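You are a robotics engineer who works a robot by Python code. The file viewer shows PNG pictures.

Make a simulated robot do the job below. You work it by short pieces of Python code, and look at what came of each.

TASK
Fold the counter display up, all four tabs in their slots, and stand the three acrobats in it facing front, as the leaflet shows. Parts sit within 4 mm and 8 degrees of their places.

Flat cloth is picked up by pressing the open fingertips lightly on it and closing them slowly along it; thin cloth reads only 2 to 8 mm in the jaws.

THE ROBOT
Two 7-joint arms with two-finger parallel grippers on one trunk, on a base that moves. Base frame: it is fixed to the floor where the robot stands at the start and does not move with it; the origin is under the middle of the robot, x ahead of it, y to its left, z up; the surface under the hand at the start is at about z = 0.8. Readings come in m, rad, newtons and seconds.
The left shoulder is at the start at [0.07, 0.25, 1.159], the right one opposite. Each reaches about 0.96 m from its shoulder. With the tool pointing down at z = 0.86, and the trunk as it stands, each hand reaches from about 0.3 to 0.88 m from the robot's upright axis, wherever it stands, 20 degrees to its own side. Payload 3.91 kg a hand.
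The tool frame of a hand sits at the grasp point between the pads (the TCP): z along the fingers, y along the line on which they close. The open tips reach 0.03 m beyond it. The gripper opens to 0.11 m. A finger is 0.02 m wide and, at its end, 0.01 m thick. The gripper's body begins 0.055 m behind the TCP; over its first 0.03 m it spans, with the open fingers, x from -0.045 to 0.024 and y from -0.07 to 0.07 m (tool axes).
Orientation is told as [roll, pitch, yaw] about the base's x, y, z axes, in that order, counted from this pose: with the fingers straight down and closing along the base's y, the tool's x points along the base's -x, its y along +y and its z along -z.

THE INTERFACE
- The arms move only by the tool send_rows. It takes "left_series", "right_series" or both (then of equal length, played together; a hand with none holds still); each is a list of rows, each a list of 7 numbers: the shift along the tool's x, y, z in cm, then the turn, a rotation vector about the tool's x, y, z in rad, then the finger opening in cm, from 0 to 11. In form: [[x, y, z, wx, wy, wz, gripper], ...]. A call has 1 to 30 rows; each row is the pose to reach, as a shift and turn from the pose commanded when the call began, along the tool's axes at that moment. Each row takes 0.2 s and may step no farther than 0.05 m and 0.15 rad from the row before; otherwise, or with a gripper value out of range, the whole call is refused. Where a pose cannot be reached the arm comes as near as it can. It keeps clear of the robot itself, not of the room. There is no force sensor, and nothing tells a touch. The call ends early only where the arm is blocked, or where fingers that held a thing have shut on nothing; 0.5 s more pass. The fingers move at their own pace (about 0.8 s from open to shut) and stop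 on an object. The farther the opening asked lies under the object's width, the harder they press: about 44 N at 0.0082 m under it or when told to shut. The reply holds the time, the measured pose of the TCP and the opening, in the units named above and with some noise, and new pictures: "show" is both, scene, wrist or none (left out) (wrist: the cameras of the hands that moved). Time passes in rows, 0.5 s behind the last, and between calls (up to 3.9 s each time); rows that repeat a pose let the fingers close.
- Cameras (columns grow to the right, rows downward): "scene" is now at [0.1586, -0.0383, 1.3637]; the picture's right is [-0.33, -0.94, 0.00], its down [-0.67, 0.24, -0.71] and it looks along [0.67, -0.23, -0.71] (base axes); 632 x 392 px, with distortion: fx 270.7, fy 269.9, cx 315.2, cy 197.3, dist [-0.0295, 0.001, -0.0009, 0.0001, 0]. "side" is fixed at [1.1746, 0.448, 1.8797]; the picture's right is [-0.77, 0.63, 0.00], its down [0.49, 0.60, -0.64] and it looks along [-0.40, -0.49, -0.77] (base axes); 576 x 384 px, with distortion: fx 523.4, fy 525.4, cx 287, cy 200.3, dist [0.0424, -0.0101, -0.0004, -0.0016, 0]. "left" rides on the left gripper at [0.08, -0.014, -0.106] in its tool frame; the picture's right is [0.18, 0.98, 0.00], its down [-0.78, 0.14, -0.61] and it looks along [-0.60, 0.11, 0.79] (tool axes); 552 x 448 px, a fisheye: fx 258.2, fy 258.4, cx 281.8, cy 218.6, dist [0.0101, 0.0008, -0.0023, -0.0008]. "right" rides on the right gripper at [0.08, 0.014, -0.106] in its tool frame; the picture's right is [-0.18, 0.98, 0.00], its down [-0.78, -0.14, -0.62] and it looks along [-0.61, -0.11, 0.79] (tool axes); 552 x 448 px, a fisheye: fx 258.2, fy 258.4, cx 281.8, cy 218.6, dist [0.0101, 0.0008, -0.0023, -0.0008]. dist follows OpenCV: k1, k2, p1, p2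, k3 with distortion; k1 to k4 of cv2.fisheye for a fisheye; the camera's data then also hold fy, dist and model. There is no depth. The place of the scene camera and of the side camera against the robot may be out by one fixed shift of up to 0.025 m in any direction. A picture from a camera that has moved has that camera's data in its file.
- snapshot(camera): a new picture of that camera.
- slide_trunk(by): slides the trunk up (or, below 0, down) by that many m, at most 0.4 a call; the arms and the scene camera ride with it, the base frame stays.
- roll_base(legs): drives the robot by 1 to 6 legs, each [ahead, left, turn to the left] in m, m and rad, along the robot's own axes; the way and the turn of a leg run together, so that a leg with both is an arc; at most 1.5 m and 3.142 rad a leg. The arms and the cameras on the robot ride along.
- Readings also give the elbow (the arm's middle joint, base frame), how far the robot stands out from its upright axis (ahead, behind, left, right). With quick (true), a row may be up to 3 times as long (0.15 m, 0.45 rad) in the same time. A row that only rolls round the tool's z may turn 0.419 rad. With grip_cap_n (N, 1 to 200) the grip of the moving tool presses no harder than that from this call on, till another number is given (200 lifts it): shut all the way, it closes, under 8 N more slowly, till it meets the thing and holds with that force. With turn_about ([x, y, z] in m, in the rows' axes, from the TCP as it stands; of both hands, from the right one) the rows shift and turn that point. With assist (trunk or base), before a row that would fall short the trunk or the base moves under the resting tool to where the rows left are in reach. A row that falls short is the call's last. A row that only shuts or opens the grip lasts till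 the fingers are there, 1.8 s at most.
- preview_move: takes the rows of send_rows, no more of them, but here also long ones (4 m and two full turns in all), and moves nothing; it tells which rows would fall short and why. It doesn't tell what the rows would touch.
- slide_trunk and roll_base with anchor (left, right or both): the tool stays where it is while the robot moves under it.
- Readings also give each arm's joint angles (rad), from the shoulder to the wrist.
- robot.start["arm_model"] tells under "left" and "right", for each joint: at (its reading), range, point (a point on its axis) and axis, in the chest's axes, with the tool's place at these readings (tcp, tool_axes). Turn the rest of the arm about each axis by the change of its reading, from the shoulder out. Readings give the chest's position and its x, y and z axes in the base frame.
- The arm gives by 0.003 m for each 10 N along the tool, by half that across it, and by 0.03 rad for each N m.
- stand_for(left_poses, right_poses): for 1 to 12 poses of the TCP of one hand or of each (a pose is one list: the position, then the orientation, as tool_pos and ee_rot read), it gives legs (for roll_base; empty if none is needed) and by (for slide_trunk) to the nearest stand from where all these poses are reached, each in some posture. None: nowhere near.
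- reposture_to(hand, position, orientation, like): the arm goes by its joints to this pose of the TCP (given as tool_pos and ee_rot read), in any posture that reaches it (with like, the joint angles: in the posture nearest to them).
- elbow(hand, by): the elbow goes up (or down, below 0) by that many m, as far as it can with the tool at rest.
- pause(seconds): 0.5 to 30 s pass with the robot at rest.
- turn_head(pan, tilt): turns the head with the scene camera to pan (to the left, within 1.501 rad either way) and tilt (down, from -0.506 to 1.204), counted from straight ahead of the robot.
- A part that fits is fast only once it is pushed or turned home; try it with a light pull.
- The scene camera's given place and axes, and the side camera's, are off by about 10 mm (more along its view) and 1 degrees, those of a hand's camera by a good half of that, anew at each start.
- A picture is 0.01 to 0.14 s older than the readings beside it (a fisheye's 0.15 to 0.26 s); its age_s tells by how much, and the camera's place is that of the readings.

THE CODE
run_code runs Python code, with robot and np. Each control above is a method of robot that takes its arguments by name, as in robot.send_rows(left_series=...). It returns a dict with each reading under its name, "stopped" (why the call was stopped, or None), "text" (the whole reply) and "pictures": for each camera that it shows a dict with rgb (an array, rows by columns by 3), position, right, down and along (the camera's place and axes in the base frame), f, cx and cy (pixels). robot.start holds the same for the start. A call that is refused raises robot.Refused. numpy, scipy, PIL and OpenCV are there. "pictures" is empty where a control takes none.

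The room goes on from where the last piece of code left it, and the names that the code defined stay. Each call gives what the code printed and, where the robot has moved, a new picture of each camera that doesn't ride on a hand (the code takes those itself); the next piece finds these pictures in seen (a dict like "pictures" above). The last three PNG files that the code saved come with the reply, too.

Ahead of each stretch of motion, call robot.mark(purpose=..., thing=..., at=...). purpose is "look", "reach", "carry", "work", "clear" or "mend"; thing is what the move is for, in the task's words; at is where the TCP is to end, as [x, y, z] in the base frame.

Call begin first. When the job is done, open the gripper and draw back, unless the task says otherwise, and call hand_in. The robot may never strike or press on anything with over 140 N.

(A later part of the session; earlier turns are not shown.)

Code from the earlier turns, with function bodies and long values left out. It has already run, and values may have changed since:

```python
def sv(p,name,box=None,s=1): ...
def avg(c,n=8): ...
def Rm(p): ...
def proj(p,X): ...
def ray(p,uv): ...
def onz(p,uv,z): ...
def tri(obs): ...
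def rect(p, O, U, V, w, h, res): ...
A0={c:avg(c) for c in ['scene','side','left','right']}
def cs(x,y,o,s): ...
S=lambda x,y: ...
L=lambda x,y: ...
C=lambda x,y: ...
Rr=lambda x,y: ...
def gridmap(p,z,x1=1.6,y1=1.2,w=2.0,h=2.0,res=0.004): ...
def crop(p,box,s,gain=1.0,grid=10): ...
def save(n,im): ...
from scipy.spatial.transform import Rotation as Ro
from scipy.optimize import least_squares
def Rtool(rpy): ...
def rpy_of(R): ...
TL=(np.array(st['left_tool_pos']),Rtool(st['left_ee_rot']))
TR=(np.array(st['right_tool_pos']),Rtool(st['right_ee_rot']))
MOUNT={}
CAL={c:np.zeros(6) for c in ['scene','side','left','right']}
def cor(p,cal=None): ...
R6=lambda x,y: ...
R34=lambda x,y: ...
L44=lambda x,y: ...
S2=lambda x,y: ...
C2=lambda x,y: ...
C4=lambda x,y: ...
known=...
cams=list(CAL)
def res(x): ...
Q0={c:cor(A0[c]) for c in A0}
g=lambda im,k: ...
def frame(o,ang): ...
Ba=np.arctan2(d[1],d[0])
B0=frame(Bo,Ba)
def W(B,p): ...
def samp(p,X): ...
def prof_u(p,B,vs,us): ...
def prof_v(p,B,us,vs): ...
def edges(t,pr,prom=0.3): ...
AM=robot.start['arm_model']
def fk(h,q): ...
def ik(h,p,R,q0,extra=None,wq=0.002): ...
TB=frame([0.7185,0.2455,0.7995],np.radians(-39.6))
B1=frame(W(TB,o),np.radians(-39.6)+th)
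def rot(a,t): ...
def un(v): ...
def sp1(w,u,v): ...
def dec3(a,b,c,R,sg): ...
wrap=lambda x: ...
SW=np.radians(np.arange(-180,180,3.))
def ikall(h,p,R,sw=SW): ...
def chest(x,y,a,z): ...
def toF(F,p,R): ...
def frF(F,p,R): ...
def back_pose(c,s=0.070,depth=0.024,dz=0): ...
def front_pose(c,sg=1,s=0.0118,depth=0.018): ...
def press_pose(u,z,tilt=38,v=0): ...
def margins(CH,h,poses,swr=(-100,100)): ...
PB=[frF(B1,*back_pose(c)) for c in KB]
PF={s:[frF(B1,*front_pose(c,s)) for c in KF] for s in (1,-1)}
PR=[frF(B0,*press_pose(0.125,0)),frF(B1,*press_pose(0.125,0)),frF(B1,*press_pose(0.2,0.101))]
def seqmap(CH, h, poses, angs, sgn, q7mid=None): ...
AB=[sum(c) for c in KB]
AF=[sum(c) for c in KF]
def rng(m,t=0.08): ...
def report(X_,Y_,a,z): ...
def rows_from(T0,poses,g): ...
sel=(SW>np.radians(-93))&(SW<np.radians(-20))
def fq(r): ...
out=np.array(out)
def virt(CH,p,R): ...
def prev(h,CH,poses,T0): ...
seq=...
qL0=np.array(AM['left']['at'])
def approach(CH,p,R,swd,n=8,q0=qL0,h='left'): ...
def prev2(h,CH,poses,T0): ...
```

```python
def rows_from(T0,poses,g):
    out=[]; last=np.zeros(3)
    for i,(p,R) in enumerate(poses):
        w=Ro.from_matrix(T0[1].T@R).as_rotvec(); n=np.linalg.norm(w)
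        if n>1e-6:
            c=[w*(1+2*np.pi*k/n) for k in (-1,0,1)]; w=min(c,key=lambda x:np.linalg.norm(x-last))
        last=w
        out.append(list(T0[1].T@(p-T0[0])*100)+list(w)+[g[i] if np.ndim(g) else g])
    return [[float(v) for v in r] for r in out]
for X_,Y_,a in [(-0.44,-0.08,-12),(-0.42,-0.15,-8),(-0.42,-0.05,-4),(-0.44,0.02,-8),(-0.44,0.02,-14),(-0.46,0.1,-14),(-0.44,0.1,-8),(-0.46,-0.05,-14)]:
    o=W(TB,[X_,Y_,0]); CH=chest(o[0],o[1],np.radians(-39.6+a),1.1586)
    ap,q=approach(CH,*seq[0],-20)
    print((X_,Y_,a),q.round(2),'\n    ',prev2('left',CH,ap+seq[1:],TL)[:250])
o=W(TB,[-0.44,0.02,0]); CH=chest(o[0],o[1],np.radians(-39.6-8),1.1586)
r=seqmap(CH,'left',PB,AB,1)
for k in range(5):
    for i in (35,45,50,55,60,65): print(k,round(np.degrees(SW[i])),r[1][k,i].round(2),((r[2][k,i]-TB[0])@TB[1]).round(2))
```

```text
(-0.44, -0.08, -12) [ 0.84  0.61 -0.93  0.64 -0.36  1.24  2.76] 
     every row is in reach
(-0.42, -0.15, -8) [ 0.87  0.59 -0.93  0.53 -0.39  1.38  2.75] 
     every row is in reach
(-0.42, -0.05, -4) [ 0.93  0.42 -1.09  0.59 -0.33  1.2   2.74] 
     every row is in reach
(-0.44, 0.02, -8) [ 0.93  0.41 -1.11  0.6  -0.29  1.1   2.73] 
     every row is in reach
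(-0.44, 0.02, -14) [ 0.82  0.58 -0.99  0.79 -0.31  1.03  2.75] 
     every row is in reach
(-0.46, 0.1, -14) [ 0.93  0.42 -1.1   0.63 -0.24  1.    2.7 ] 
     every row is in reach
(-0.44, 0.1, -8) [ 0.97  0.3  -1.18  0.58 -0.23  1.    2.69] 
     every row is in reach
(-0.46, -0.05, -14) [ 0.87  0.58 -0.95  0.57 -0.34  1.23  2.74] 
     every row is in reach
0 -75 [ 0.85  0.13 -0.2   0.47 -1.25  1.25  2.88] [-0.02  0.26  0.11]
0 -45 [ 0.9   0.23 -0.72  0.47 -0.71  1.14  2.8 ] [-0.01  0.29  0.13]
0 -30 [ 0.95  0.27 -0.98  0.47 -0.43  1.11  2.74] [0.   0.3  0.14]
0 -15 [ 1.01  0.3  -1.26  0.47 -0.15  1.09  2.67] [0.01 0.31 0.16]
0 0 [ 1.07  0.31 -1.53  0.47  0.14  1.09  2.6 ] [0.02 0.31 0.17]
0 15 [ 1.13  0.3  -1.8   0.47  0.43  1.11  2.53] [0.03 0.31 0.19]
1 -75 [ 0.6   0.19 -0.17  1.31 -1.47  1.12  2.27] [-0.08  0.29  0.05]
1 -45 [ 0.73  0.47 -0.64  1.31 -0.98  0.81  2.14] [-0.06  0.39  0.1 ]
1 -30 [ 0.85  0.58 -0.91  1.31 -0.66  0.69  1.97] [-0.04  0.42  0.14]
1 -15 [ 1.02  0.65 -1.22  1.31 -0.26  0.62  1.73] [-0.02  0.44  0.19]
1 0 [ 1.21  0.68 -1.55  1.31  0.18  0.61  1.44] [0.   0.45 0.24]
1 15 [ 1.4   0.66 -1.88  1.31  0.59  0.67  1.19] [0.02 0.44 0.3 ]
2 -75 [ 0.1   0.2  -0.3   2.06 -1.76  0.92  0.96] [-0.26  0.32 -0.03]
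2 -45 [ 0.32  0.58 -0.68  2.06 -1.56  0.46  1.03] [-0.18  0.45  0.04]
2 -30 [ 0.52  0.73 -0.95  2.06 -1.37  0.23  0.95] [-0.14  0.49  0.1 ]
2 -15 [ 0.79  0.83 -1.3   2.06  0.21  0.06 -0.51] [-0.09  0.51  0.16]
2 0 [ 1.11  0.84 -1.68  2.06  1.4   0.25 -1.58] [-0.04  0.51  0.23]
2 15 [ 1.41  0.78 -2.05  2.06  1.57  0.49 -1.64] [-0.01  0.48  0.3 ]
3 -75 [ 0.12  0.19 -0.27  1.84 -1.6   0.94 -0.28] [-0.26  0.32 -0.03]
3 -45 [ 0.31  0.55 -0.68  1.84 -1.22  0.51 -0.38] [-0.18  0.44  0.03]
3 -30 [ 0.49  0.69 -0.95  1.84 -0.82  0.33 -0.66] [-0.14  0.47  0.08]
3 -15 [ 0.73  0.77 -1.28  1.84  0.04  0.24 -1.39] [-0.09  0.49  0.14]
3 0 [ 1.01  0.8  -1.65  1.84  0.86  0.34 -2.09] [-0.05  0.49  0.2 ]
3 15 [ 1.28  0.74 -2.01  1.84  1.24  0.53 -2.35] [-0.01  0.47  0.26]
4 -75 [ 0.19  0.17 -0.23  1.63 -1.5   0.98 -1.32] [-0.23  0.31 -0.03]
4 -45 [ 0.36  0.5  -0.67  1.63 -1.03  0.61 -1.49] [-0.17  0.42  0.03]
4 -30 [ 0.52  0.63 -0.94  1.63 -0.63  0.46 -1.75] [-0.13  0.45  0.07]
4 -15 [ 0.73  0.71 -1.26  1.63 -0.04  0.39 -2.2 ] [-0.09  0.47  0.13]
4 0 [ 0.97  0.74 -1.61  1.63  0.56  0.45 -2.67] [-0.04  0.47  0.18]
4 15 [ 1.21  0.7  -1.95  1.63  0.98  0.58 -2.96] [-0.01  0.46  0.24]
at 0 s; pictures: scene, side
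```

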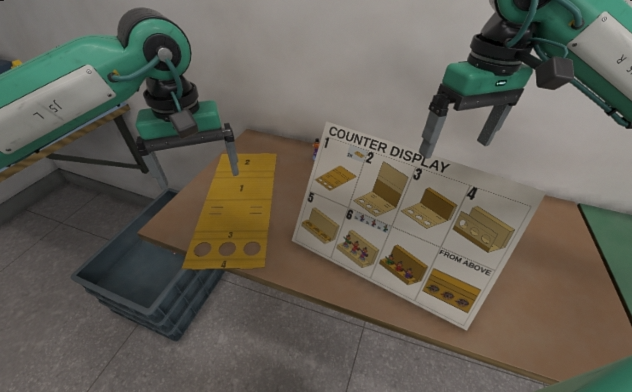

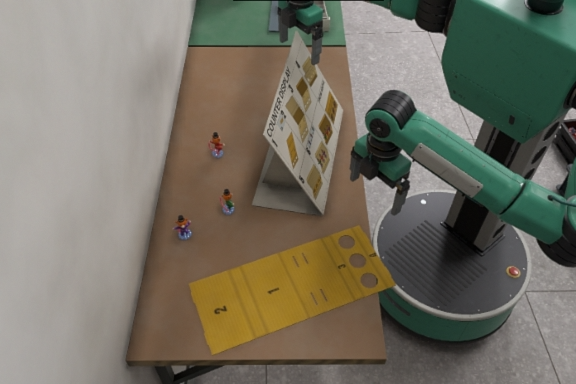

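```python
KF2=[(0,0,0),(30,30,10),(70,35,15),(105,35,20),(90,60,70),(90,90,90)]
seq2=[frF(B1,*front_pose((0,0,0),-1,depth=-0.03))]+[frF(B1,*front_pose(c,-1)) for c in KF2]+[frF(B1,*front_pose((90,90,90),-1,depth=-0.03))]
for X_,Y_,a in [(-0.44,-0.08,-12),(-0.44,0.02,-8),(-0.44,0.02,-14),(-0.44,0.06,-14),(-0.44,0.1,-14),(-0.44,0.1,-8),(-0.44,0.15,-14),(-0.44,0.2,-14)]:
    o=W(TB,[X_,Y_,0]); CH=chest(o[0],o[1],np.radians(-39.6+a),1.1586)
    ap,q=approach(CH,*seq[0],-30)
    print((X_,Y_,a),'\n  back  ',prev2('left',CH,ap+seq[1:],TL)[:150])
    r=seqmap(CH,'left',PF[-1],AF,-1)
    print('  ',[rng(m) for m in r[0]])
    for i in (58,63): print('      ',round(np.degrees(SW[i])),r[1][0,i].round(2),r[1][4,i].round(2),((r[2][0,i]-TB[0])@TB[1]).round(2),((r[2][4,i]-TB[0])@TB[1]).round(2))
    ap,q=approach(CH,*seq2[0],0)
    print('  front ',q.round(2),prev2('left',CH,ap+seq2[1:],TL)[:150])
    print('  right',prev('right',CH,PR[:2],TR)[:150],[ikall('right',*toF(CH,*x),np.radians([-10]))[0][0].round(2) for x in PR])
```

```text
(-0.44, -0.08, -12) 
  back   every row is in reach
   ['-108..39', '-108..-21,3..33', '-36..39', '6..39', '-']
       -6 [ 0.21  1.02 -1.09  2.05  0.31  0.36 -1.25] [ 0.47  0.97 -1.06  1.73 -0.01  0.55  4.01] [-0.19  0.46  0.14] [-0.13  0.44  0.15]
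       9 [ 0.63  1.06 -1.6   2.05  0.86  0.49 -1.72] [ 0.81  1.03 -1.53  1.73  0.47  0.59  3.63] [-0.12  0.46  0.19] [-0.09  0.44  0.2 ]
  front  [-0.    1.09 -0.88  2.06  0.12  0.45 -1.08] left hand would fall short: row 14, 15 (row 14: joint 3, 7 at its end (1 is at the shoulder); short by 0.004 m and 0.105 rad; another posture of the a
  right every row is in reach [array([ 1.12,  0.59, -1.55,  2.  , -2.54,  1.09, -2.18]), array([ 1.19,  0.31, -1.65,  1.9 , -2.62,  1.29, -1.83]), array([ 1.34,  0.22, -1.51,  1.75, -2.39,  1.32, -1.99])]
(-0.44, 0.02, -8) 
  back   every row is in reach
   ['-117..-51,-9..33', '-114..-45,0..36', '-36..-24,-3..39', '-6..39', '-']
       -6 [ 0.78  0.75 -1.72  1.97  1.29  0.4  -2.1 ] [ 0.82  0.74 -1.48  1.66  0.4   0.41  3.67] [-0.08  0.48  0.14] [-0.07  0.48  0.15]
       9 [ 1.05  0.69 -2.06  1.97  1.5   0.62 -2.18] [ 1.07  0.73 -1.83  1.66  0.89  0.53  3.32] [-0.03  0.46  0.19] [-0.03  0.47  0.2 ]
  front  [ 0.76  0.87 -1.73  2.02  1.12  0.43 -1.96] left hand would fall short: row 15 (row 15: joint 3, 7 at its end (1 is at the shoulder); short by 0.036 m and 0.035 rad; another posture of the arm r
  right every row is in reach [array([ 0.95,  0.9 , -1.33,  2.06, -2.45,  0.99, -2.4 ]), array([ 1.1 ,  0.64, -1.54,  2.05, -2.63,  1.22, -1.96]), array([ 1.29,  0.55, -1.44,  1.91, -2.37,  1.27, -2.09])]
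(-0.44, 0.02, -14) 
  back   every row is in reach
   ['-114..-51,-9..33', '-111..-45,0..33', '-33..-27,0..39', '-6..39', '-']
       -6 [ 0.66  0.86 -1.62  2.02  1.31  0.41 -2.16] [ 0.69  0.86 -1.34  1.73  0.41  0.39  3.63] [-0.07  0.48  0.14] [-0.06  0.48  0.15]
       9 [ 0.97  0.81 -2.    2.02  1.5   0.64 -2.24] [ 0.99  0.87 -1.75  1.73  0.91  0.52  3.26] [-0.01  0.46  0.19] [-0.02  0.47  0.2 ]
  front  [ 0.59  0.97 -1.58  2.07  1.1   0.43 -1.99] every row is in reach
  right every row is in reach [array([ 1.05,  0.76, -1.43,  1.99, -2.42,  0.98, -2.43]), array([ 1.14,  0.51, -1.58,  1.97, -2.59,  1.19, -2.  ]), array([ 1.32,  0.41, -1.47,  1.82, -2.34,  1.24, -2.13])]
(-0.44, 0.06, -14) 
  back   every row is in reach
   ['-117..-60,-15..30', '-114..-51,-6..33', '0..39', '-3..39', '-']
       -6 [ 0.79  0.75 -1.75  1.99  1.53  0.48 -2.33] [ 0.78  0.79 -1.45  1.71  0.63  0.36  3.44] [-0.04  0.48  0.14] [-0.04  0.5   0.15]
       9 [ 1.05  0.68 -2.08  1.99  1.66  0.71 -2.32] [ 1.05  0.78 -1.82  1.71  1.08  0.52  3.12] [0.02 0.45 0.19] [0.01 0.48 0.2 ]
  front  [ 0.77  0.86 -1.77  2.05  1.39  0.5  -2.22] every row is in reach
  right every row is in reach [array([ 1.  ,  0.84, -1.36,  1.97, -2.35,  0.94, -2.54]), array([ 1.11,  0.61, -1.54,  1.99, -2.57,  1.15, -2.07]), array([ 1.3 ,  0.5 , -1.45,  1.85, -2.32,  1.21, -2.19])]
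(-0.44, 0.1, -14) 
  back   every row is in reach
   ['-120..-66,-18..30', '-114..-60,-9..36', '0..39', '-3..39', '-']
       -6 [ 0.87  0.64 -1.83  1.94  1.69  0.54 -2.43] [ 0.85  0.7  -1.53  1.67  0.85  0.35  3.25] [-0.01  0.48  0.14] [-0.02  0.5   0.15]
       9 [ 1.1   0.55 -2.12  1.94  1.78  0.76 -2.37] [ 1.09  0.68 -1.87  1.67  1.23  0.52  3.01] [0.04 0.44 0.19] [0.02 0.49 0.2 ]
  front  [ 0.89  0.74 -1.89  2.01  1.59  0.58 -2.36] every row is in reach
  right every row is in reach [array([ 0.95,  0.9 , -1.28,  1.95, -2.28,  0.9 , -2.67]), array([ 1.08,  0.7 , -1.48,  2.  , -2.54,  1.1 , -2.16]), array([ 1.29,  0.58, -1.42,  1.86, -2.29,  1.17, -2.26])]
(-0.44, 0.1, -8) 
  back   every row is in reach
   ['-120..-63,-18..30', '-114..-57,-6..36', '0..42', '-3..42', '-']
       -6 [ 0.93  0.53 -1.87  1.88  1.66  0.51 -2.36] [ 0.93  0.58 -1.61  1.59  0.77  0.36  3.35] [-0.03  0.48  0.14] [-0.03  0.5   0.15]
       9 [ 1.14  0.44 -2.14  1.88  1.76  0.72 -2.31] [ 1.14  0.54 -1.92  1.59  1.18  0.52  3.1 ] [0.02 0.45 0.19] [0.01 0.48 0.21]
  front  [ 0.96  0.63 -1.95  1.96  1.57  0.55 -2.29] every row is in reach
  right every row is in reach [array([ 0.79,  1.03, -1.12,  2.02, -2.31,  0.91, -2.65]), array([ 1.  ,  0.83, -1.41,  2.08, -2.58,  1.12, -2.13]), array([ 1.25,  0.72, -1.38,  1.95, -2.31,  1.2 , -2.22])]
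(-0.44, 0.15, -14) 
  back   every row is in reach
   ['-120..-72,-24..30', '-114..-72,-15..36', '0..42', '-3..39', '9..39']
       -6 [ 0.94  0.5  -1.89  1.87  1.82  0.6  -2.49] [ 0.92  0.59 -1.61  1.61  1.08  0.35  3.06] [0.01 0.47 0.14] [0.01 0.51 0.15]
       9 [ 1.14  0.41 -2.14  1.87  1.9   0.81 -2.4 ] [ 1.14  0.56 -1.92  1.61  1.39  0.54  2.91] [0.05 0.43 0.19] [0.04 0.49 0.2 ]
  front  [ 0.98  0.59 -1.98  1.96  1.76  0.66 -2.44] every row is in reach
  right every row is in reach [array([ 0.88,  0.97, -1.18,  1.9 , -2.17,  0.87, -2.83]), array([ 1.02,  0.8 , -1.4 ,  1.99, -2.49,  1.04, -2.28]), array([ 1.27,  0.68, -1.39,  1.86, -2.24,  1.13, -2.36])]
(-0.44, 0.2, -14) 
  back   every row is in reach
   ['-117..-78,-27..33', '-111..-78,-21..39', '-3..42', '-3..42', '-3..42']
       -6 [ 0.98  0.36 -1.92  1.78  1.92  0.64 -2.52] [ 0.98  0.47 -1.67  1.54  1.26  0.37  2.93] [0.03 0.47 0.14] [0.02 0.51 0.15]
       9 [ 1.17  0.28 -2.15  1.78  1.99  0.83 -2.4 ] [ 1.16  0.43 -1.95  1.54  1.51  0.55  2.85] [0.06 0.43 0.2 ] [0.06 0.49 0.21]
  front  [ 1.03  0.45 -2.02  1.88  1.88  0.71 -2.48] every row is in reach
  right every row is in reach [array([ 0.82,  1.02, -1.08,  1.84, -2.05,  0.84, -3.  ]), array([ 0.96,  0.89, -1.31,  1.97, -2.42,  0.98, -2.42]), array([ 1.24,  0.77, -1.35,  1.84, -2.19,  1.08, -2.48])]
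at 0 s; pictures: scene, side
```

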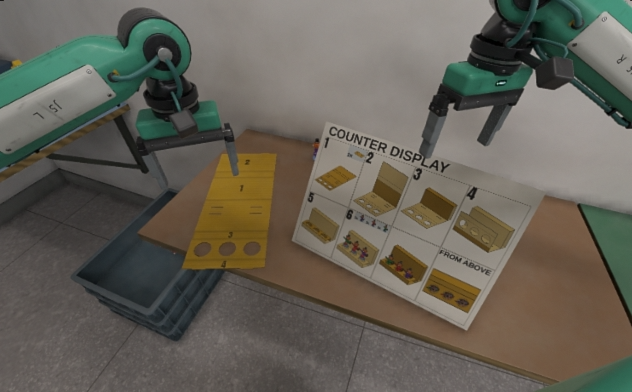

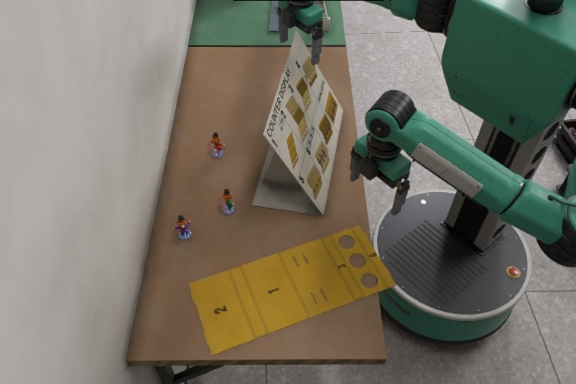

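```python
tb=lambda X:(np.asarray(X)-TB[0])@TB[1]
print(tb(onz(Q0['scene'],(177,340.5),0)))
for z in (0.2,0.25,0.3): print(z,tb(onz(Q0['scene'],[(151.5,310),(71,277)],z)))
for h in ('left','right','scene'):
    ps=[robot.snapshot(camera=h)['pictures'][h] for i in range(6)]
    print(np.array([np.r_[p['position'],p['along']] for p in ps]))
print({k:v for k,v in robot.snapshot(camera='left').items() if k!='pictures'})
```

```text
[[-0.0722  0.1517 -0.7995]]
0.2 [[-0.0378  0.2292 -0.5995]
 [-0.0545  0.6962 -0.5995]]
0.25 [[-0.0468  0.1949 -0.5495]
 [-0.0629  0.6416 -0.5495]]
0.3 [[-0.0559  0.1605 -0.4995]
 [-0.0712  0.5871 -0.4995]]
[[ 0.4963  0.0184  1.1738  0.6052  0.1115 -0.7883]
 [ 0.4963  0.0184  1.1738  0.6052  0.1115 -0.7883]
 [ 0.4963  0.0184  1.1738  0.6052  0.1115 -0.7883]
 [ 0.4963  0.0184  1.1738  0.6052  0.1115 -0.7883]
 [ 0.4963  0.0184  1.1738  0.6052  0.1115 -0.7883]
 [ 0.4963  0.0184  1.1738  0.6052  0.1115 -0.7883]]
[[ 0.3586 -0.3618  1.2463  0.604  -0.1089 -0.7894]
 [ 0.3586 -0.3618  1.2463  0.604  -0.1089 -0.7894]
 [ 0.3586 -0.3618  1.2463  0.604  -0.1089 -0.7894]
 [ 0.3586 -0.3618  1.2463  0.604  -0.1089 -0.7894]
 [ 0.3586 -0.3618  1.2463  0.604  -0.1089 -0.7894]
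 [ 0.3586 -0.3618  1.2463  0.604  -0.1089 -0.7894]]
[[ 0.1586 -0.0383  1.3637  0.6656 -0.2347 -0.7085]
 [ 0.1586 -0.0383  1.3637  0.6656 -0.2347 -0.7085]
 [ 0.1586 -0.0383  1.3637  0.6656 -0.2347 -0.7085]
 [ 0.1586 -0.0383  1.3637  0.6656 -0.2347 -0.7085]
 [ 0.1586 -0.0383  1.3637  0.6656 -0.2347 -0.7085]
 [ 0.1586 -0.0383  1.3637  0.6656 -0.2347 -0.7085]]
{'stopped': None, 'text': 'taken', 'taken': ''}
at 0 s; pictures: none, as the robot has not moved
```

```python
def leg(cur,tgt):
    d=frame([0,0,0],cur[2])[1][:2,:2].T@(np.array(tgt[:2])-cur[:2]); th=tgt[2]-cur[2]
    if abs(th)>1e-4:
        V=np.array([[np.sin(th),-(1-np.cos(th))],[1-np.cos(th),np.sin(th)]])/th; d=np.linalg.solve(V,d)
    return [float(d[0]),float(d[1]),float(th)]
o=W(TB,[-0.435,0.12,0]); tgt=[o[0],o[1],np.radians(-54.6)]; lg=leg(np.array([0,0,0.]),tgt); print(tgt,lg)
robot.mark(purpose='reach',thing='counter display',at=[float(v) for v in PR[0][0]])
r=robot.roll_base(legs=[lg]); print(r['text']); LAST=r
```

```text
[np.float64(0.45981761816237454), np.float64(0.6152410246737747), np.float64(-0.9529497715889039)] [0.13133519917487146, 0.7870532551139156, -0.9529497715889039]
t: 4.7
left_tool_pos: [0.8195, 0.1609, 1.0689]
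left_ee_rot: [0.001, 0.001, -0.948]
left_opening: 0.1098
left_joint angles: [1.562, 0.353, -1.295, 1.635, -1.562, 1.845, -1.859]
left_elbow: [1.0186, 0.459, 1.1601]
right_tool_pos: [0.4053, 0.0335, 1.1405]
right_ee_rot: [0.003, 0.002, -0.949]
right_opening: 0.1097
right_joint angles: [1.576, 1.251, -1.061, 2.089, -1.297, 2.011, -2.241]
right_elbow: [0.0726, 0.0741, 1.1694]
trunk travel left (down, up): [-0.594, 0.346]
robot x, y, heading: [0.4584, 0.6117, -0.952]
stands out: [0.625, 0.29, 0.444, 0.705]
chest position: [0.4583, 0.6053, 1.1584]
chest axes: [[0.5826, -0.8128, -0.0038], [0.8128, 0.5826, 0.001], [0.0014, -0.0036, 1.0]]
head pan, tilt: [-0.339, 0.784]
cut short: leg 1
at 5 s; pictures: scene, side
```

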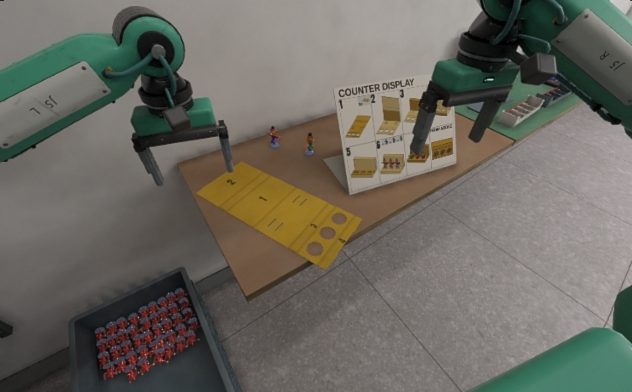

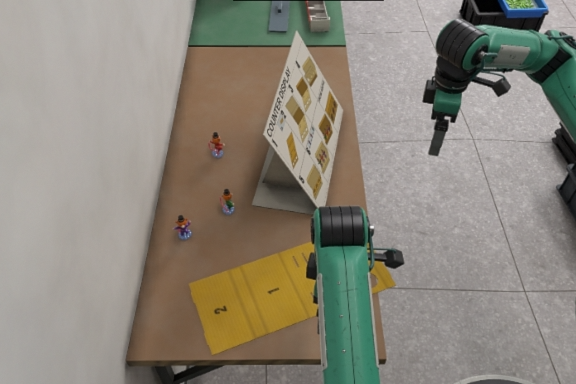

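```python
print(r['stopped'])
def grab(cs_=('scene','side','left','right'),n=4):
    o={}
    for c in cs_: o[c]=avg(c,n); o[c]['cam']=c
    return o
A1=grab(); Q1={c:cor(A1[c]) for c in A1}
def brect(p,B,u0=-0.02,u1=0.48,res=0.0005,z=0,v=0.115):
    return rect(p,W(B,[u0,v,z]),B[1][:,0],-B[1][:,1],u1-u0,2*v,res).copy()
def boverlay(p,B,u0=-0.02,u1=0.48,res=0.0005,v=0.115):
    im=brect(p,B,u0,u1,res,0,v)
    for u in (-0.6,21.5,83.4,106.8,168.7,193.3,222,322.3,351,449.5):
        c=int(round((u/1000-u0)/res)); 
        if 0<=c<im.shape[1]: im[::5,c]=[0,255,255]
    for vv in (-0.0945,0.0945): im[int(round((v-vv)/res)),::5]=[0,255,255]
    return im
save('a.png',np.vstack([boverlay(Q1[c],B0) for c in ('scene','left','right')]))
save('b.png',np.hstack([crop(A1[c],(0,0,552,448),1.4,1,50) for c in ('left','right')]))
```

```text
None
at 5 s; pictures: a.png, b.png
```

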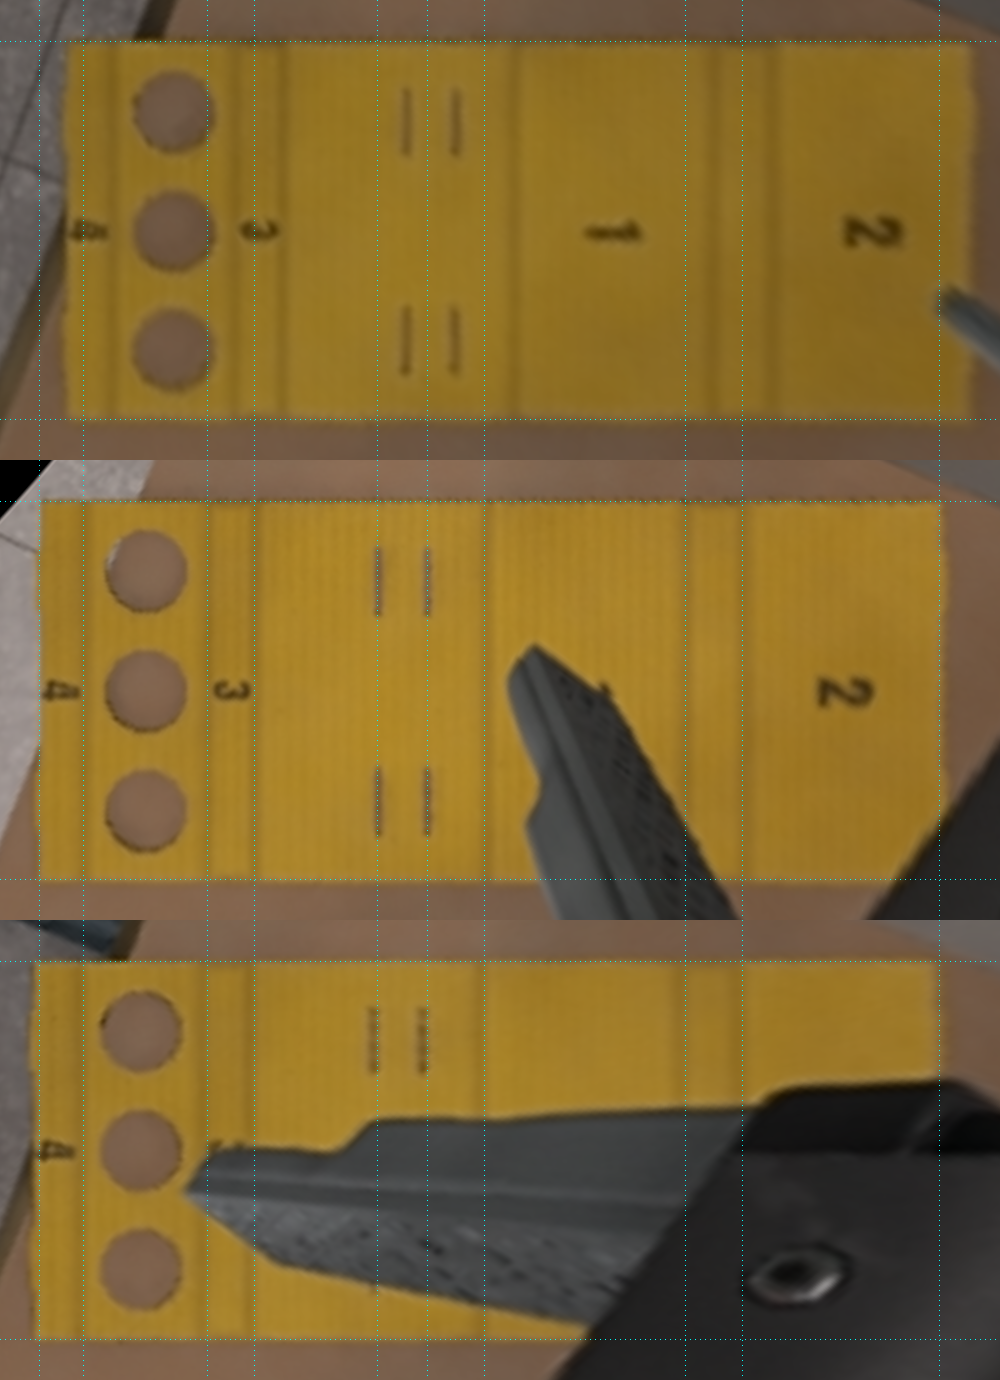

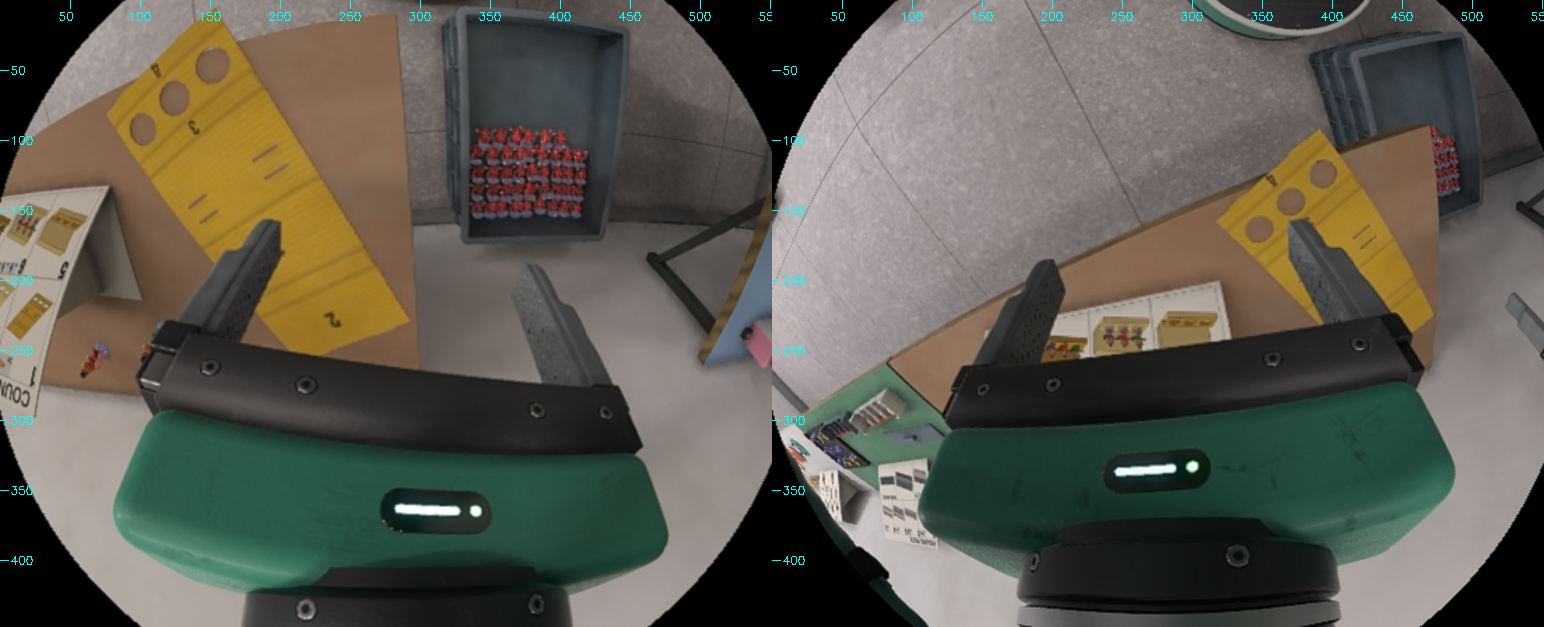

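```python
GEO=dict(e0=-0.6,c6=21.5,c5=83.4,c4=106.8,sA=168.7,sB=193.3,c1=222,c2=322.3,c3=351,e1=449.5,hw=94.5,hu=52.4,hv=59.5,hr=20.5)
SHIFT=np.zeros(3)
def cor(p,cal=None,shift=None,dv=None):
    d=(cal or CAL)[p['cam']]
    if dv is not None: d=d+dv
    R=Rm(p); q=dict(p); q['position']=p['position']+R.T@d[:3]+((SHIFT if shift is None else shift) if p['cam']=='scene' else 0)
    q['right'],q['down'],q['along']=Ro.from_rotvec(d[3:]).as_matrix()@R; return q
def yel(c): return (c[...,0]+c[...,1]-2*c[...,2])/(c.sum(-1)+1e-6)
def feats(q,B,umin=-5,umax=460,srch=4):
    G=GEO; F=[]
    for u in np.arange(6,445,12):
        for s in (1,-1): F.append(('hw',s,(u,s*G['hw']),(0,s),'e'))
    for v in (-86,-78,-26,-16,16,26,78,86): F+=[('e0',-1,(G['e0'],v),(-1,0),'e'),('e1',1,(G['e1'],v),(1,0),'e')]
    for k in (-1,0,1):
        for a in np.arange(0,6.28,np.pi/6): F.append(('hole',k,(G['hu']+G['hr']*np.cos(a),k*G['hv']+G['hr']*np.sin(a)),(-np.cos(a),-np.sin(a)),'e'))
    for v in (-64,-55,-46,46,55,64): F+=[(k,1,(G[k],v),(1,0),'l') for k in ('sA','sB')]
    for v in (-84,-60,-30,30,60,84): F+=[(k,1,(G[k],v),(1,0),'c') for k in ('c1','c2','c3','c4','c5','c6')]
    out=[]
    for k,s,p0,n,ty in F:
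        if not umin<p0[0]<umax: continue
        p0=np.r_[p0,0]; n=np.r_[n,0]; t=np.array([-n[1],n[0],0])
        a,b,c=proj(q,W(B,np.array([p0,p0+n,p0+t])/1000))
        H,Wd=q['rgb'].shape[:2]
        if not(6<a[0]<Wd-6 and 6<a[1]<H-6): continue
        tt=un(c-a); sc=abs((b-a)[0]*tt[1]-(b-a)[1]*tt[0])
        if sc<0.15: continue
        Lr=min(srch/sc,14) if ty!='c' else 7
        d=np.linspace(-Lr,Lr,81); pr=samp(q,W(B,(p0+d[:,None,None]*n+np.linspace(-3,3,7)[None,:,None]*t*(0.5 if k=='hole' else 1.5))/1000)).mean(1)
        ci,co=pr[:8].mean(0),pr[-8:].mean(0)
        if yel(ci)<0.5: continue
        if ty=='e':
            if yel(co)>0.4: continue
            y=(pr-co)@(ci-co)/((ci-co)@(ci-co)); i=np.argmax(y<0.5); x=np.interp(0.5,[y[i],y[i-1]],[d[i],d[i-1]])
        else:
            if yel(co)<0.5: continue
            y=pr[:,:2].sum(1); y=np.linspace(y[:8].mean(),y[-8:].mean(),81)-y
            if y.max()<8: continue
            w=np.maximum(y-0.4*y.max(),0); x=(w*d).sum()/w.sum()
        if abs(x)>0.7*Lr: continue
        out.append((k,s,ty,sc,proj(q,W(B,(p0+x*n)/1000))))
    return dict(k=np.array([o[0] for o in out]),s=np.array([o[1] for o in out]),ty=np.array([o[2] for o in out]),sc=np.array([o[3] for o in out]),
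                d=ray(q,np.array([o[4] for o in out]))@Rm(q).T)
def fres(q,B,f,G=None,bias=0):
    G=G or GEO
    d=f['d']@np.array([q['right'],q['down'],q['along']])@B[1]; o=(q['position']-B[0])@B[1]; X=(o-d*(o[2]/d[:,2])[:,None])*1000
    g=np.array([G.get(k,0) for k in f['k']])
    r=np.where(f['k']=='hw',X[:,1]*f['s']-g,np.where(f['k']=='hole',G['hr']-np.hypot(X[:,0]-G['hu'],X[:,1]-f['s']*G['hv']),(X[:,0]-g)*f['s']))
    return (r*f['sc']-bias*(f['ty']=='e'))*np.where(f['ty']=='c',0.5,1)
def movB(B,x): 
    c=np.array([0.15,0,0]); R=B[1]@Ro.from_rotvec(x[3:]).as_matrix(); return (W(B,c+x[:3])-R@c,R)
def track(q,B,full=True,**kw):
    for s in (10,6,4,4):
        f=feats(q,B,srch=s,**kw); ex=(lambda x:x) if full else (lambda x:np.array([x[0],x[1],0,0,0,x[2]]))
        so=least_squares(lambda x:fres(q,movB(B,ex(x)),f),np.zeros(6 if full else 3),loss='cauchy',f_scale=0.3 if s<6 else 1.5,x_scale=1e-3); B=movB(B,ex(so.x))
    ok=np.abs(so.fun)<0.8; f={k:v[ok] for k,v in f.items()}
    return B,f,so.fun[ok].std()
VIEWS=[]
def addview(p,bi,B,**kw):
    Bt,f,s=track(cor(p),B,**kw); VIEWS.append((p,bi,f)); print(p['cam'],len(f['k']),round(s,2),((W(Bt,[.15,0,0])-W(B,[.15,0,0]))@B[1]*1000).round(1),Ro.from_matrix(B[1].T@Bt[1]).as_rotvec().round(4))
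for c in A0: addview(A0[c],0,B0)
for c in ('left','right'): addview(A1[c],0,B0)
addview(A1['scene'],0,movB(B0,np.array([0.014,0,0,0,0,0])))
BP=[np.array([B0[0][0],B0[0][1],Ba])]; ZB=0.8013
gk=[k for k in GEO if k!='c4']
def bundle(verbose=True):
    global SHIFT,ZB,DV
    nb=len(BP); nv=len(VIEWS)
    def unp(x):
        cal={c:x[6*i:6*i+6] for i,c in enumerate(cams)}; G=dict(GEO); G.update(zip(gk,x[32:32+len(gk)]*1000)); i=32+len(gk)
        return cal,x[24:27],x[27],x[28:32]*1000,G,x[i:i+3*nb].reshape(-1,3),x[i+3*nb:].reshape(-1,6)
    def res(x):
        cal,sh,z,bias,G,bp,dv=unp(x); out=[]
        for (p,bi,f),d in zip(VIEWS,dv):
            out.append(fres(cor(p,cal,sh,d),frame([*bp[bi][:2],z],bp[bi][2]),f,G,bias[cams.index(p['cam'])])/0.35)
            out+= [d[:3]/0.0004,d[3:]/0.0015]
        Qk={c:cor(A0[c],cal,sh,dv[i] if c in('scene','side') else None) for i,c in enumerate(cams)}
        for p,Xk,uv,s in known: out.append((proj(Qk[p['cam']],Xk)-uv)/s)
        for c in cams:
            hd=c in('left','right'); out+=[cal[c][:3]/(0.005 if hd else 0.015),cal[c][3:]/(0.01 if hd else 0.017)]
        out+=[sh/0.015,bias/0.3]
        return np.concatenate(out)
    x0=np.concatenate([CAL[c] for c in cams]+[SHIFT,[ZB],np.zeros(4),[GEO[k]/1000 for k in gk]]+BP+[np.zeros(6*nv)])
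    so=least_squares(res,x0,x_scale=1e-3,max_nfev=8); sd=np.sqrt(np.diag(np.linalg.inv(so.jac.T@so.jac)))
    cal,SHIFT,ZB,bias,G,bp,DV=unp(so.x); CAL.update(cal); GEO.update(G); BP[:]=list(bp)
    if verbose:
        for i,c in enumerate(cams): print(c,CAL[c],sd[6*i:6*i+6])
        print('shift',SHIFT,'z',ZB,sd[27],'bias',bias); print({k:round(float(v),2) for k,v in GEO.items()}); print(DV)
    print([np.r_[b[:2],np.degrees(b[2])] for b in BP],sd[32+len(gk):32+len(gk)+3*nb])
bundle()
getB=lambda i: frame([*BP[i][:2],ZB],BP[i][2])
```

```text
scene 172 0.14 [ 0.1  0.6 -0. ] [ 0.0023  0.0029 -0.0004]
side 173 0.15 [-0.3 -0.4 -0.3] [ 0.0036  0.0014 -0.0014]
left 130 0.15 [ 0.2  0.  -0.1] [-0.0056 -0.0038 -0.0013]
right 112 0.13 [ 0.2 -0.   0.3] [-0.0014 -0.0013  0.001 ]
left 161 0.19 [ 0.4 -0.5  0.2] [-0.0035 -0.0028 -0.0003]
right 134 0.13 [-1.4 -0.1 -1.1] [-0.0036 -0.0035  0.0003]
scene 173 0.14 [ 0.2 -0.4  0.2] [ 0.0084 -0.0024  0.0005]
scene [ 0.0042 -0.0044  0.0102 -0.0104 -0.0191  0.0156] [0.0018 0.0076 0.0076 0.0017 0.0021 0.0017]
side [ 0.0128  0.0075 -0.0075 -0.0002 -0.0025 -0.0036] [0.004  0.0036 0.002  0.0031 0.0034 0.0022]
left [-0.0038 -0.     -0.0015  0.0052  0.0056  0.0085] [0.0005 0.0004 0.0006 0.0017 0.0018 0.0018]
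right [-0.0027  0.0053 -0.0068 -0.0163 -0.0016  0.0002] [0.0005 0.0005 0.0008 0.002  0.0017 0.0019]
shift [-0.001   0.0153 -0.0041] z 0.8004033354094496 0.0008021841269063968 bias [-0.1164 -0.1593 -0.2919 -0.1495]
{'e0': -1.4, 'c6': 21.49, 'c5': 83.12, 'c4': 106.8, 'sA': 168.7, 'sB': 193.16, 'c1': 222.49, 'c2': 322.4, 'c3': 351.54, 'e1': 450.79, 'hw': 94.9, 'hu': 52.34, 'hv': 59.79, 'hr': 20.16}
[[-0.     -0.0001 -0.     -0.0002  0.0003 -0.    ]
 [ 0.      0.     -0.     -0.     -0.     -0.    ]
 [-0.      0.0001  0.      0.0011  0.0003  0.0001]
 [-0.     -0.0001 -0.     -0.0008  0.0002  0.0003]
 [-0.0002 -0.     -0.0003 -0.001   0.0002  0.0001]
 [ 0.0003  0.0002  0.      0.0006 -0.001  -0.0006]
 [ 0.      0.0001  0.0001  0.0001 -0.0005  0.0001]]
[array([  0.5427,   0.048 , -17.299 ])] [0.0005 0.0005 0.0017]
at 5 s; pictures: none, as the robot has not moved
```

```python
from scipy.spatial.transform import Slerp
from scipy.interpolate import PchipInterpolator
B0=getB(0)
def meas(h,r=None):
    r=r or LAST; return np.array(r[h+'_tool_pos']),Rtool(r[h+'_ee_rot'])
CMD={h:meas(h) for h in ('left','right')}; GR={'left':11,'right':11}
def ease(n): 
    t=np.linspace(0,1,n+1)[1:]; return 0.75*(3*t**2-2*t**3)+0.25*t
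def resample(T0,dense,vs,ws,nmin=2,n=None):
    P=np.array([T0[0]]+[d[0] for d in dense]); Rs=Ro.from_matrix([T0[1]]+[d[1] for d in dense])
    c=np.r_[0,np.cumsum(np.maximum(np.linalg.norm(np.diff(P,axis=0),axis=1)/vs,(Rs[:-1].inv()*Rs[1:]).magnitude()/ws)+1e-9)]
    n=n or max(nmin,int(np.ceil(c[-1]*1.38))); s=np.minimum(ease(n)*c[-1],c[-1]); sl=Slerp(c,Rs)
    return [(np.array([np.interp(x,c,P[:,k]) for k in range(3)]),sl(x).as_matrix()) for x in s]
def path(h,wps,vs=0.045,ws=0.135,nmin=2,n=None,T0=None):
    T0=T0 or CMD[h]; al=[T0]+list(wps); P=np.array([a[0] for a in al]); Rs=Ro.from_matrix([a[1] for a in al])
    c=np.r_[0,np.cumsum(np.maximum(np.linalg.norm(np.diff(P,axis=0),axis=1)/vs,(Rs[:-1].inv()*Rs[1:]).magnitude()/ws)+1e-6)]
    t=np.linspace(0,c[-1],201)[1:]; dense=list(zip(PchipInterpolator(c,P@TB[1])(t)@TB[1].T,Slerp(c,Rs)(t).as_matrix()))
    return resample(T0,dense,vs,ws,nmin,n)
def err(h,B):
    m=meas(h); return ((m[0]-CMD[h][0])@B[1]*1000).round(1),(Ro.from_matrix(m[1]@CMD[h][1].T).as_rotvec()@B[1]).round(4)
def send(left=None,right=None,gl=None,gr=None,dry=False,**kw):
    global LAST
    a={}; S_={'left':(left,gl),'right':(right,gr)}
    for h,(ps,g) in S_.items():
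        if ps is not None: a[h+'_series']=rows_from(CMD[h],ps,GR[h] if g is None else g)
    t=robot.preview_move(**a)['text']
    if dry: print(t); return
    if 'every row is in reach' not in t: raise Exception(t)
    r=robot.send_rows(**a,**kw); LAST={**LAST,**r}
    for h,(ps,g) in S_.items():
        if ps is not None:
            CMD[h]=ps[-1]
            if g is not None: GR[h]=g[-1] if np.ndim(g) else g
            print(h,len(ps),'rows; err',*err(h,BC),'open',r[h+'_opening'],'q',r[h+'_joint angles'],'elbow',tb(r[h+'_elbow']).round(2))
    extra={k:v for k,v in r.items() if k not in robot.start}
    print('t',r['t'],'stopped',r['stopped'],'chest z',r['chest position'][2],extra)
    if r['stopped']: raise Exception(r['text'])
    return r
def mark(pu,th,p): robot.mark(purpose=pu,thing=th,at=[float(v) for v in p])
BC=B0; TILT=35; UP=0.124
T=frF(B0,*press_pose(UP,0.012,TILT))
mark('reach','counter display',frF(B0,*press_pose(UP,0,TILT))[0])
r=send(right=path('right',[T]))
A2=grab(); addview(A2['right'],0,B0); bundle()
save('a.png',crop(A2['right'],(0,0,552,448),2,1,50))
```

```text
right 12 rows; err [-0.9  0.7 -0.2] [-0.0025  0.0029  0.0002] open 0.1097 q [1.026, 0.911, -1.321, 1.957, -2.201, 0.958, -2.69] elbow [-0.29 -0.5   0.23]
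t 8.1 stopped None chest z 1.1583 {"right joints allow a turn about the tool's z of": [6.283, -0.349]}
right 110 0.23 [2.6 3.  0.3] [-0.0005 -0.0007 -0.0008]
scene [ 0.0043 -0.0037  0.0091 -0.0113 -0.0192  0.0148] [0.0017 0.0076 0.0076 0.0017 0.0019 0.0016]
side [ 0.0118  0.0072 -0.0099  0.0001 -0.0034 -0.004 ] [0.0039 0.0036 0.0018 0.0031 0.0033 0.002 ]
left [-0.0033  0.0001 -0.0023  0.0063  0.0061  0.0079] [0.0005 0.0004 0.0006 0.0017 0.0017 0.0016]
right [-0.0036  0.0054 -0.0082 -0.0165 -0.0027 -0.0008] [0.0004 0.0004 0.0006 0.0011 0.0013 0.0013]
shift [-0.0003  0.016  -0.0038] z 0.8010156100648168 0.0005474711770120737 bias [-0.0216 -0.0616 -0.1364 -0.0078]
{'e0': -1.14, 'c6': 21.62, 'c5': 83.27, 'c4': 106.8, 'sA': 168.91, 'sB': 193.4, 'c1': 222.8, 'c2': 322.88, 'c3': 352.06, 'e1': 451.14, 'hw': 94.74, 'hu': 52.45, 'hv': 59.89, 'hr': 20.47}
[[-0.     -0.     -0.     -0.0001  0.0003 -0.0003]
 [ 0.      0.     -0.      0.     -0.     -0.    ]
 [ 0.0001  0.0003  0.0002  0.0019 -0.0003 -0.0002]
 [ 0.0001 -0.      0.0001 -0.0004  0.0005 -0.    ]
 [ 0.0003  0.     -0.0005 -0.0011 -0.0006  0.0001]
 [ 0.0007  0.0002  0.0002  0.0002 -0.0014 -0.0011]
 [ 0.      0.      0.      0.     -0.0005  0.0004]
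 [-0.0012 -0.0002 -0.0005 -0.0004  0.002   0.0011]]
[array([  0.543 ,   0.049 , -17.3378])] [0.0005 0.0004 0.0014]
at 8 s; pictures: scene, side, a.png
```

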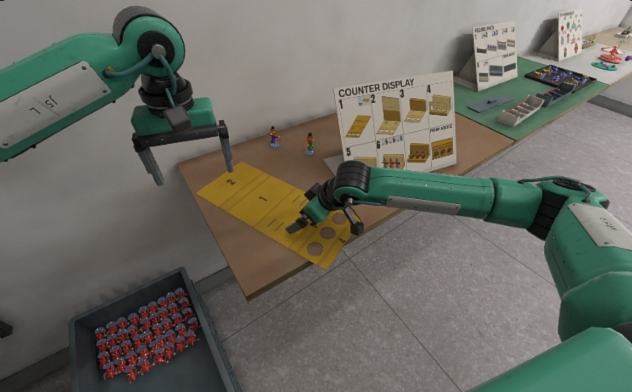

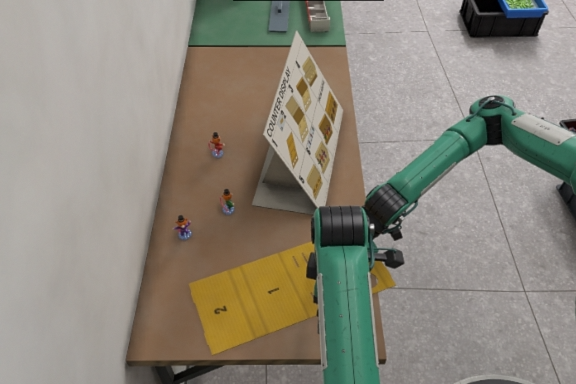

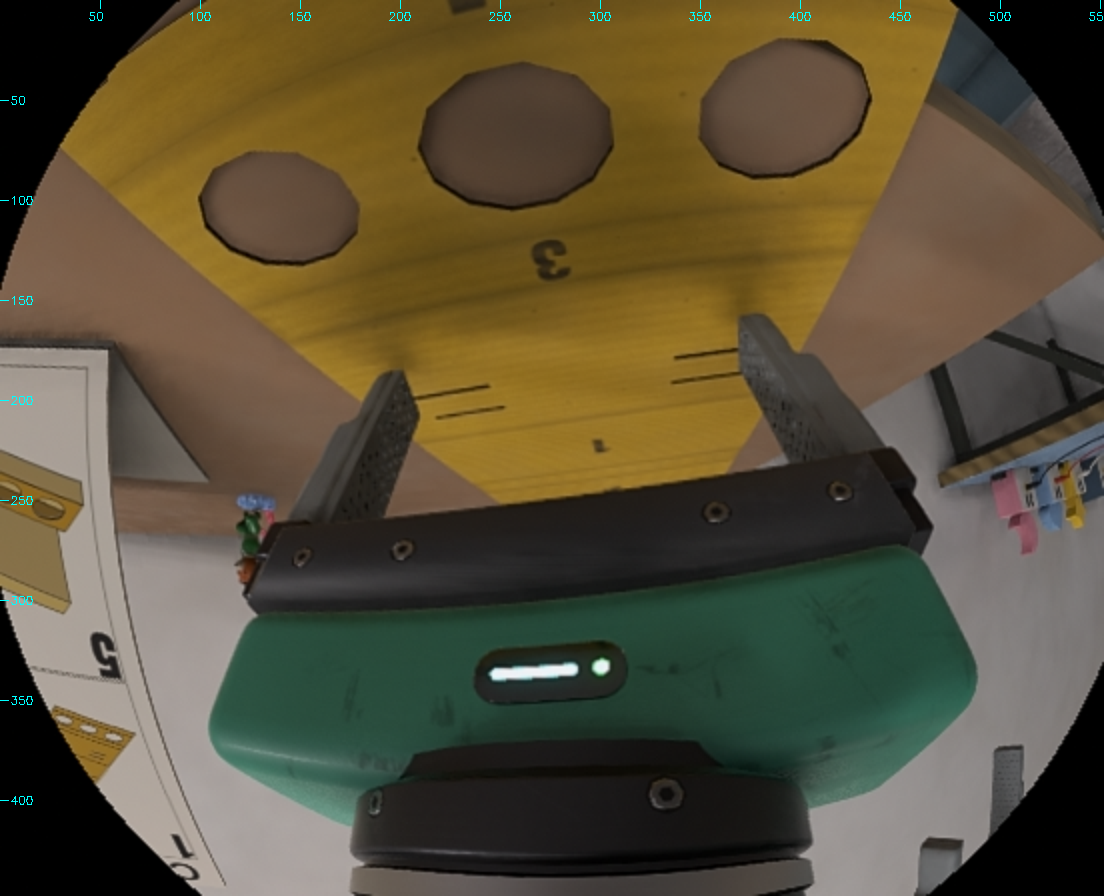

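```python
B0=getB(0); BC=B0
T=frF(B0,*press_pose(UP+0.001,-0.0022,TILT,0.001))
r=send(right=path('right',[T],nmin=3))
A3=grab(('right',)); Bt,f,s=track(cor(A3['right']),B0)
def tips(h,B,r=None,x=0.01):
    p,R=meas(h,r); w=(r or LAST)[h+'_opening']/2
    return (((p+np.array([[x,y,0.03] for y in (-w,w)])@R.T)-B[0])@B[1]*1000).round(1)
print(s,tips('right',Bt),tips('right',B0))
save('a.png',crop(A3['right'],(130,100,450,260),4,1,20))
```

```text
right 3 rows; err [-1.   0.4  3.3] [-0.0008 -0.0011  0.002 ] open 0.1098 q [1.009, 0.904, -1.328, 1.943, -2.222, 0.939, -2.686] elbow [-0.29 -0.49  0.23]
t 8.9 stopped None chest z 1.1584 {"right joints allow a turn about the tool's z of": [6.283, -0.349]}
0.16615860003476698 [[122.7 -54.4   6.3]
 [122.7  55.4   5.8]] [[124.1 -53.5   1.1]
 [123.9  56.3   1. ]]
at 9 s; pictures: scene, side, a.png
```

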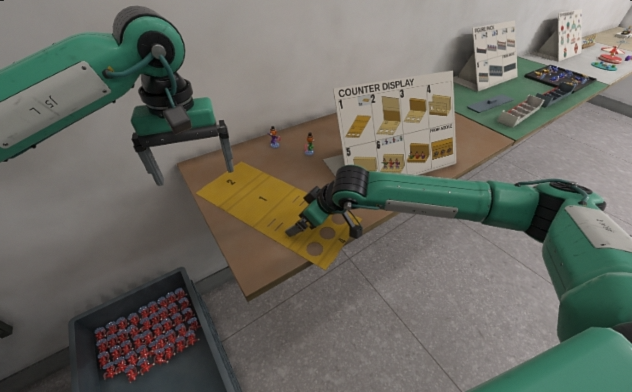

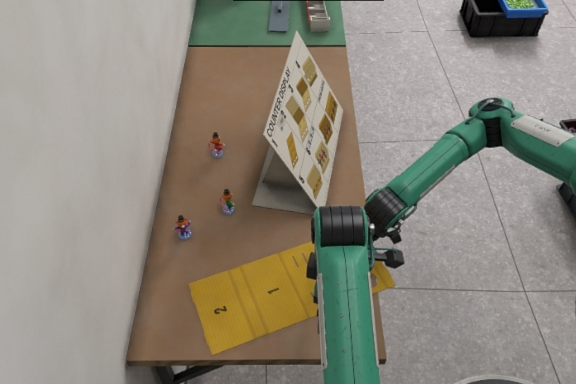

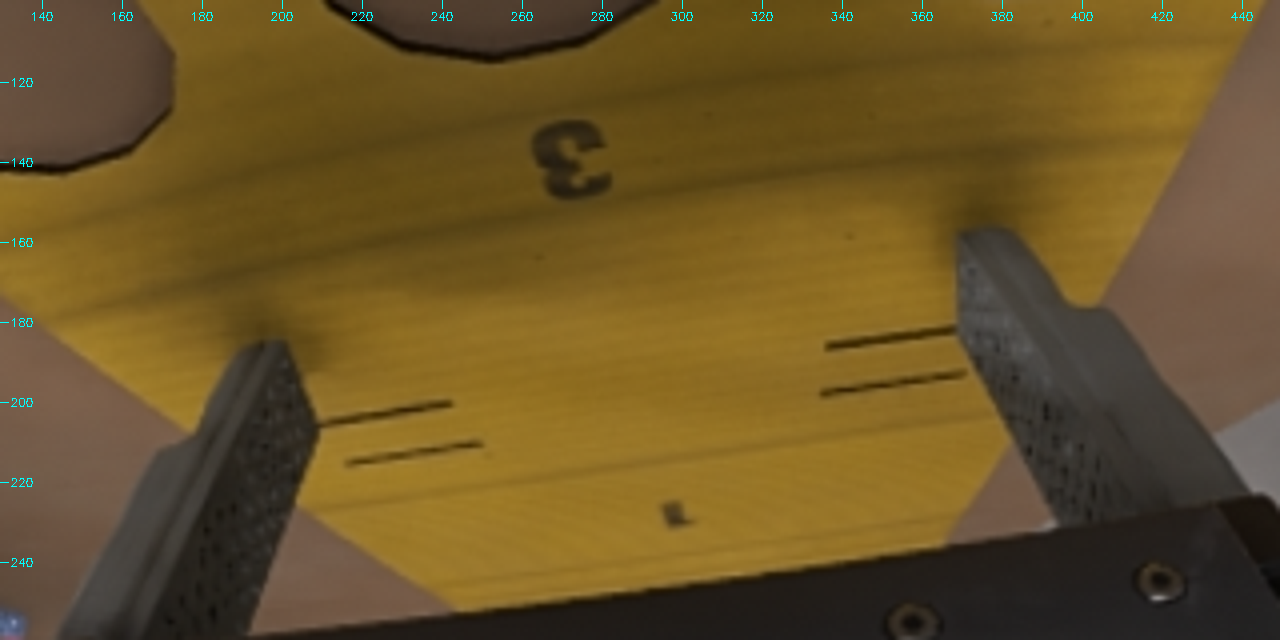

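```python
A4=grab(('right',))
print(A3['right']['position'],A4['right']['position'],A4['right']['age_s'])
def toolof(p):
    t,Rc=MOUNT[p['cam']]; R=Rm(p).T@Rc; return p['position']-R@t,R
print(toolof(A3['right'])[0],toolof(A4['right'])[0],meas('right')[0],CMD['right'][0])
def tipsP(p,B,w=0.055,x=0.01):
    t,R=toolof(p); return (((t+np.array([[x,y,0.03] for y in (-w,w)])@R.T)-B[0])@B[1]*1000).round(1)
for A in (A2,A3,A4):
    Bt,f,s=track(cor(A['right']),B0); print(s,tipsP(A['right'],Bt).tolist(),tipsP(A['right'],B0).tolist())
print(r['text'])
save('a.png',crop(A4['right'],(130,100,450,260),4,1,20))
```

```text
[0.5377 0.0688 0.8719] [0.5377 0.0688 0.8719] 0.221
[0.6539 0.0171 0.8302] [0.6539 0.0171 0.8302] [0.6532 0.0161 0.8324] [0.6541 0.0154 0.8291]
0.17707413752964024 [[122.3, -55.3, 10.9], [122.6, 54.7, 10.5]] [[123.1, -53.9, 11.1], [123.2, 56.1, 10.9]]
0.16615860003476698 [[122.8, -53.4, 4.0], [123.1, 56.6, 3.6]] [[124.2, -52.5, -1.2], [124.3, 57.5, -1.2]]
0.16794206175930132 [[122.8, -53.4, 4.0], [123.1, 56.6, 3.6]] [[124.2, -52.5, -1.2], [124.3, 57.5, -1.2]]
t: 8.9
left_tool_pos: [0.819, 0.1609, 1.0692]
left_ee_rot: [0.001, 0.001, -0.948]
left_opening: 0.1098
left_joint angles: [1.564, 0.353, -1.295, 1.637, -1.562, 1.845, -1.857]
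left_elbow: [1.0186, 0.459, 1.1601]
right_tool_pos: [0.6532, 0.0161, 0.8324]
right_ee_rot: [-0.001, -0.612, -0.3]
right_opening: 0.1098
right_joint angles: [1.009, 0.904, -1.328, 1.943, -2.222, 0.939, -2.686]
right_elbow: [0.1822, 0.0477, 1.0259]
right joints allow a turn about the tool's z of: [6.283, -0.349]
trunk travel left (down, up): [-0.594, 0.346]
robot x, y, heading: [0.4583, 0.6117, -0.952]
stands out: [0.656, 0.29, 0.444, 0.631]
chest position: [0.4583, 0.6052, 1.1584]
chest axes: [[0.5825, -0.8128, -0.0038], [0.8128, 0.5825, 0.0009], [0.0015, -0.0037, 1.0]]
head pan, tilt: [-0.339, 0.784]
at 9 s; pictures: a.png
```

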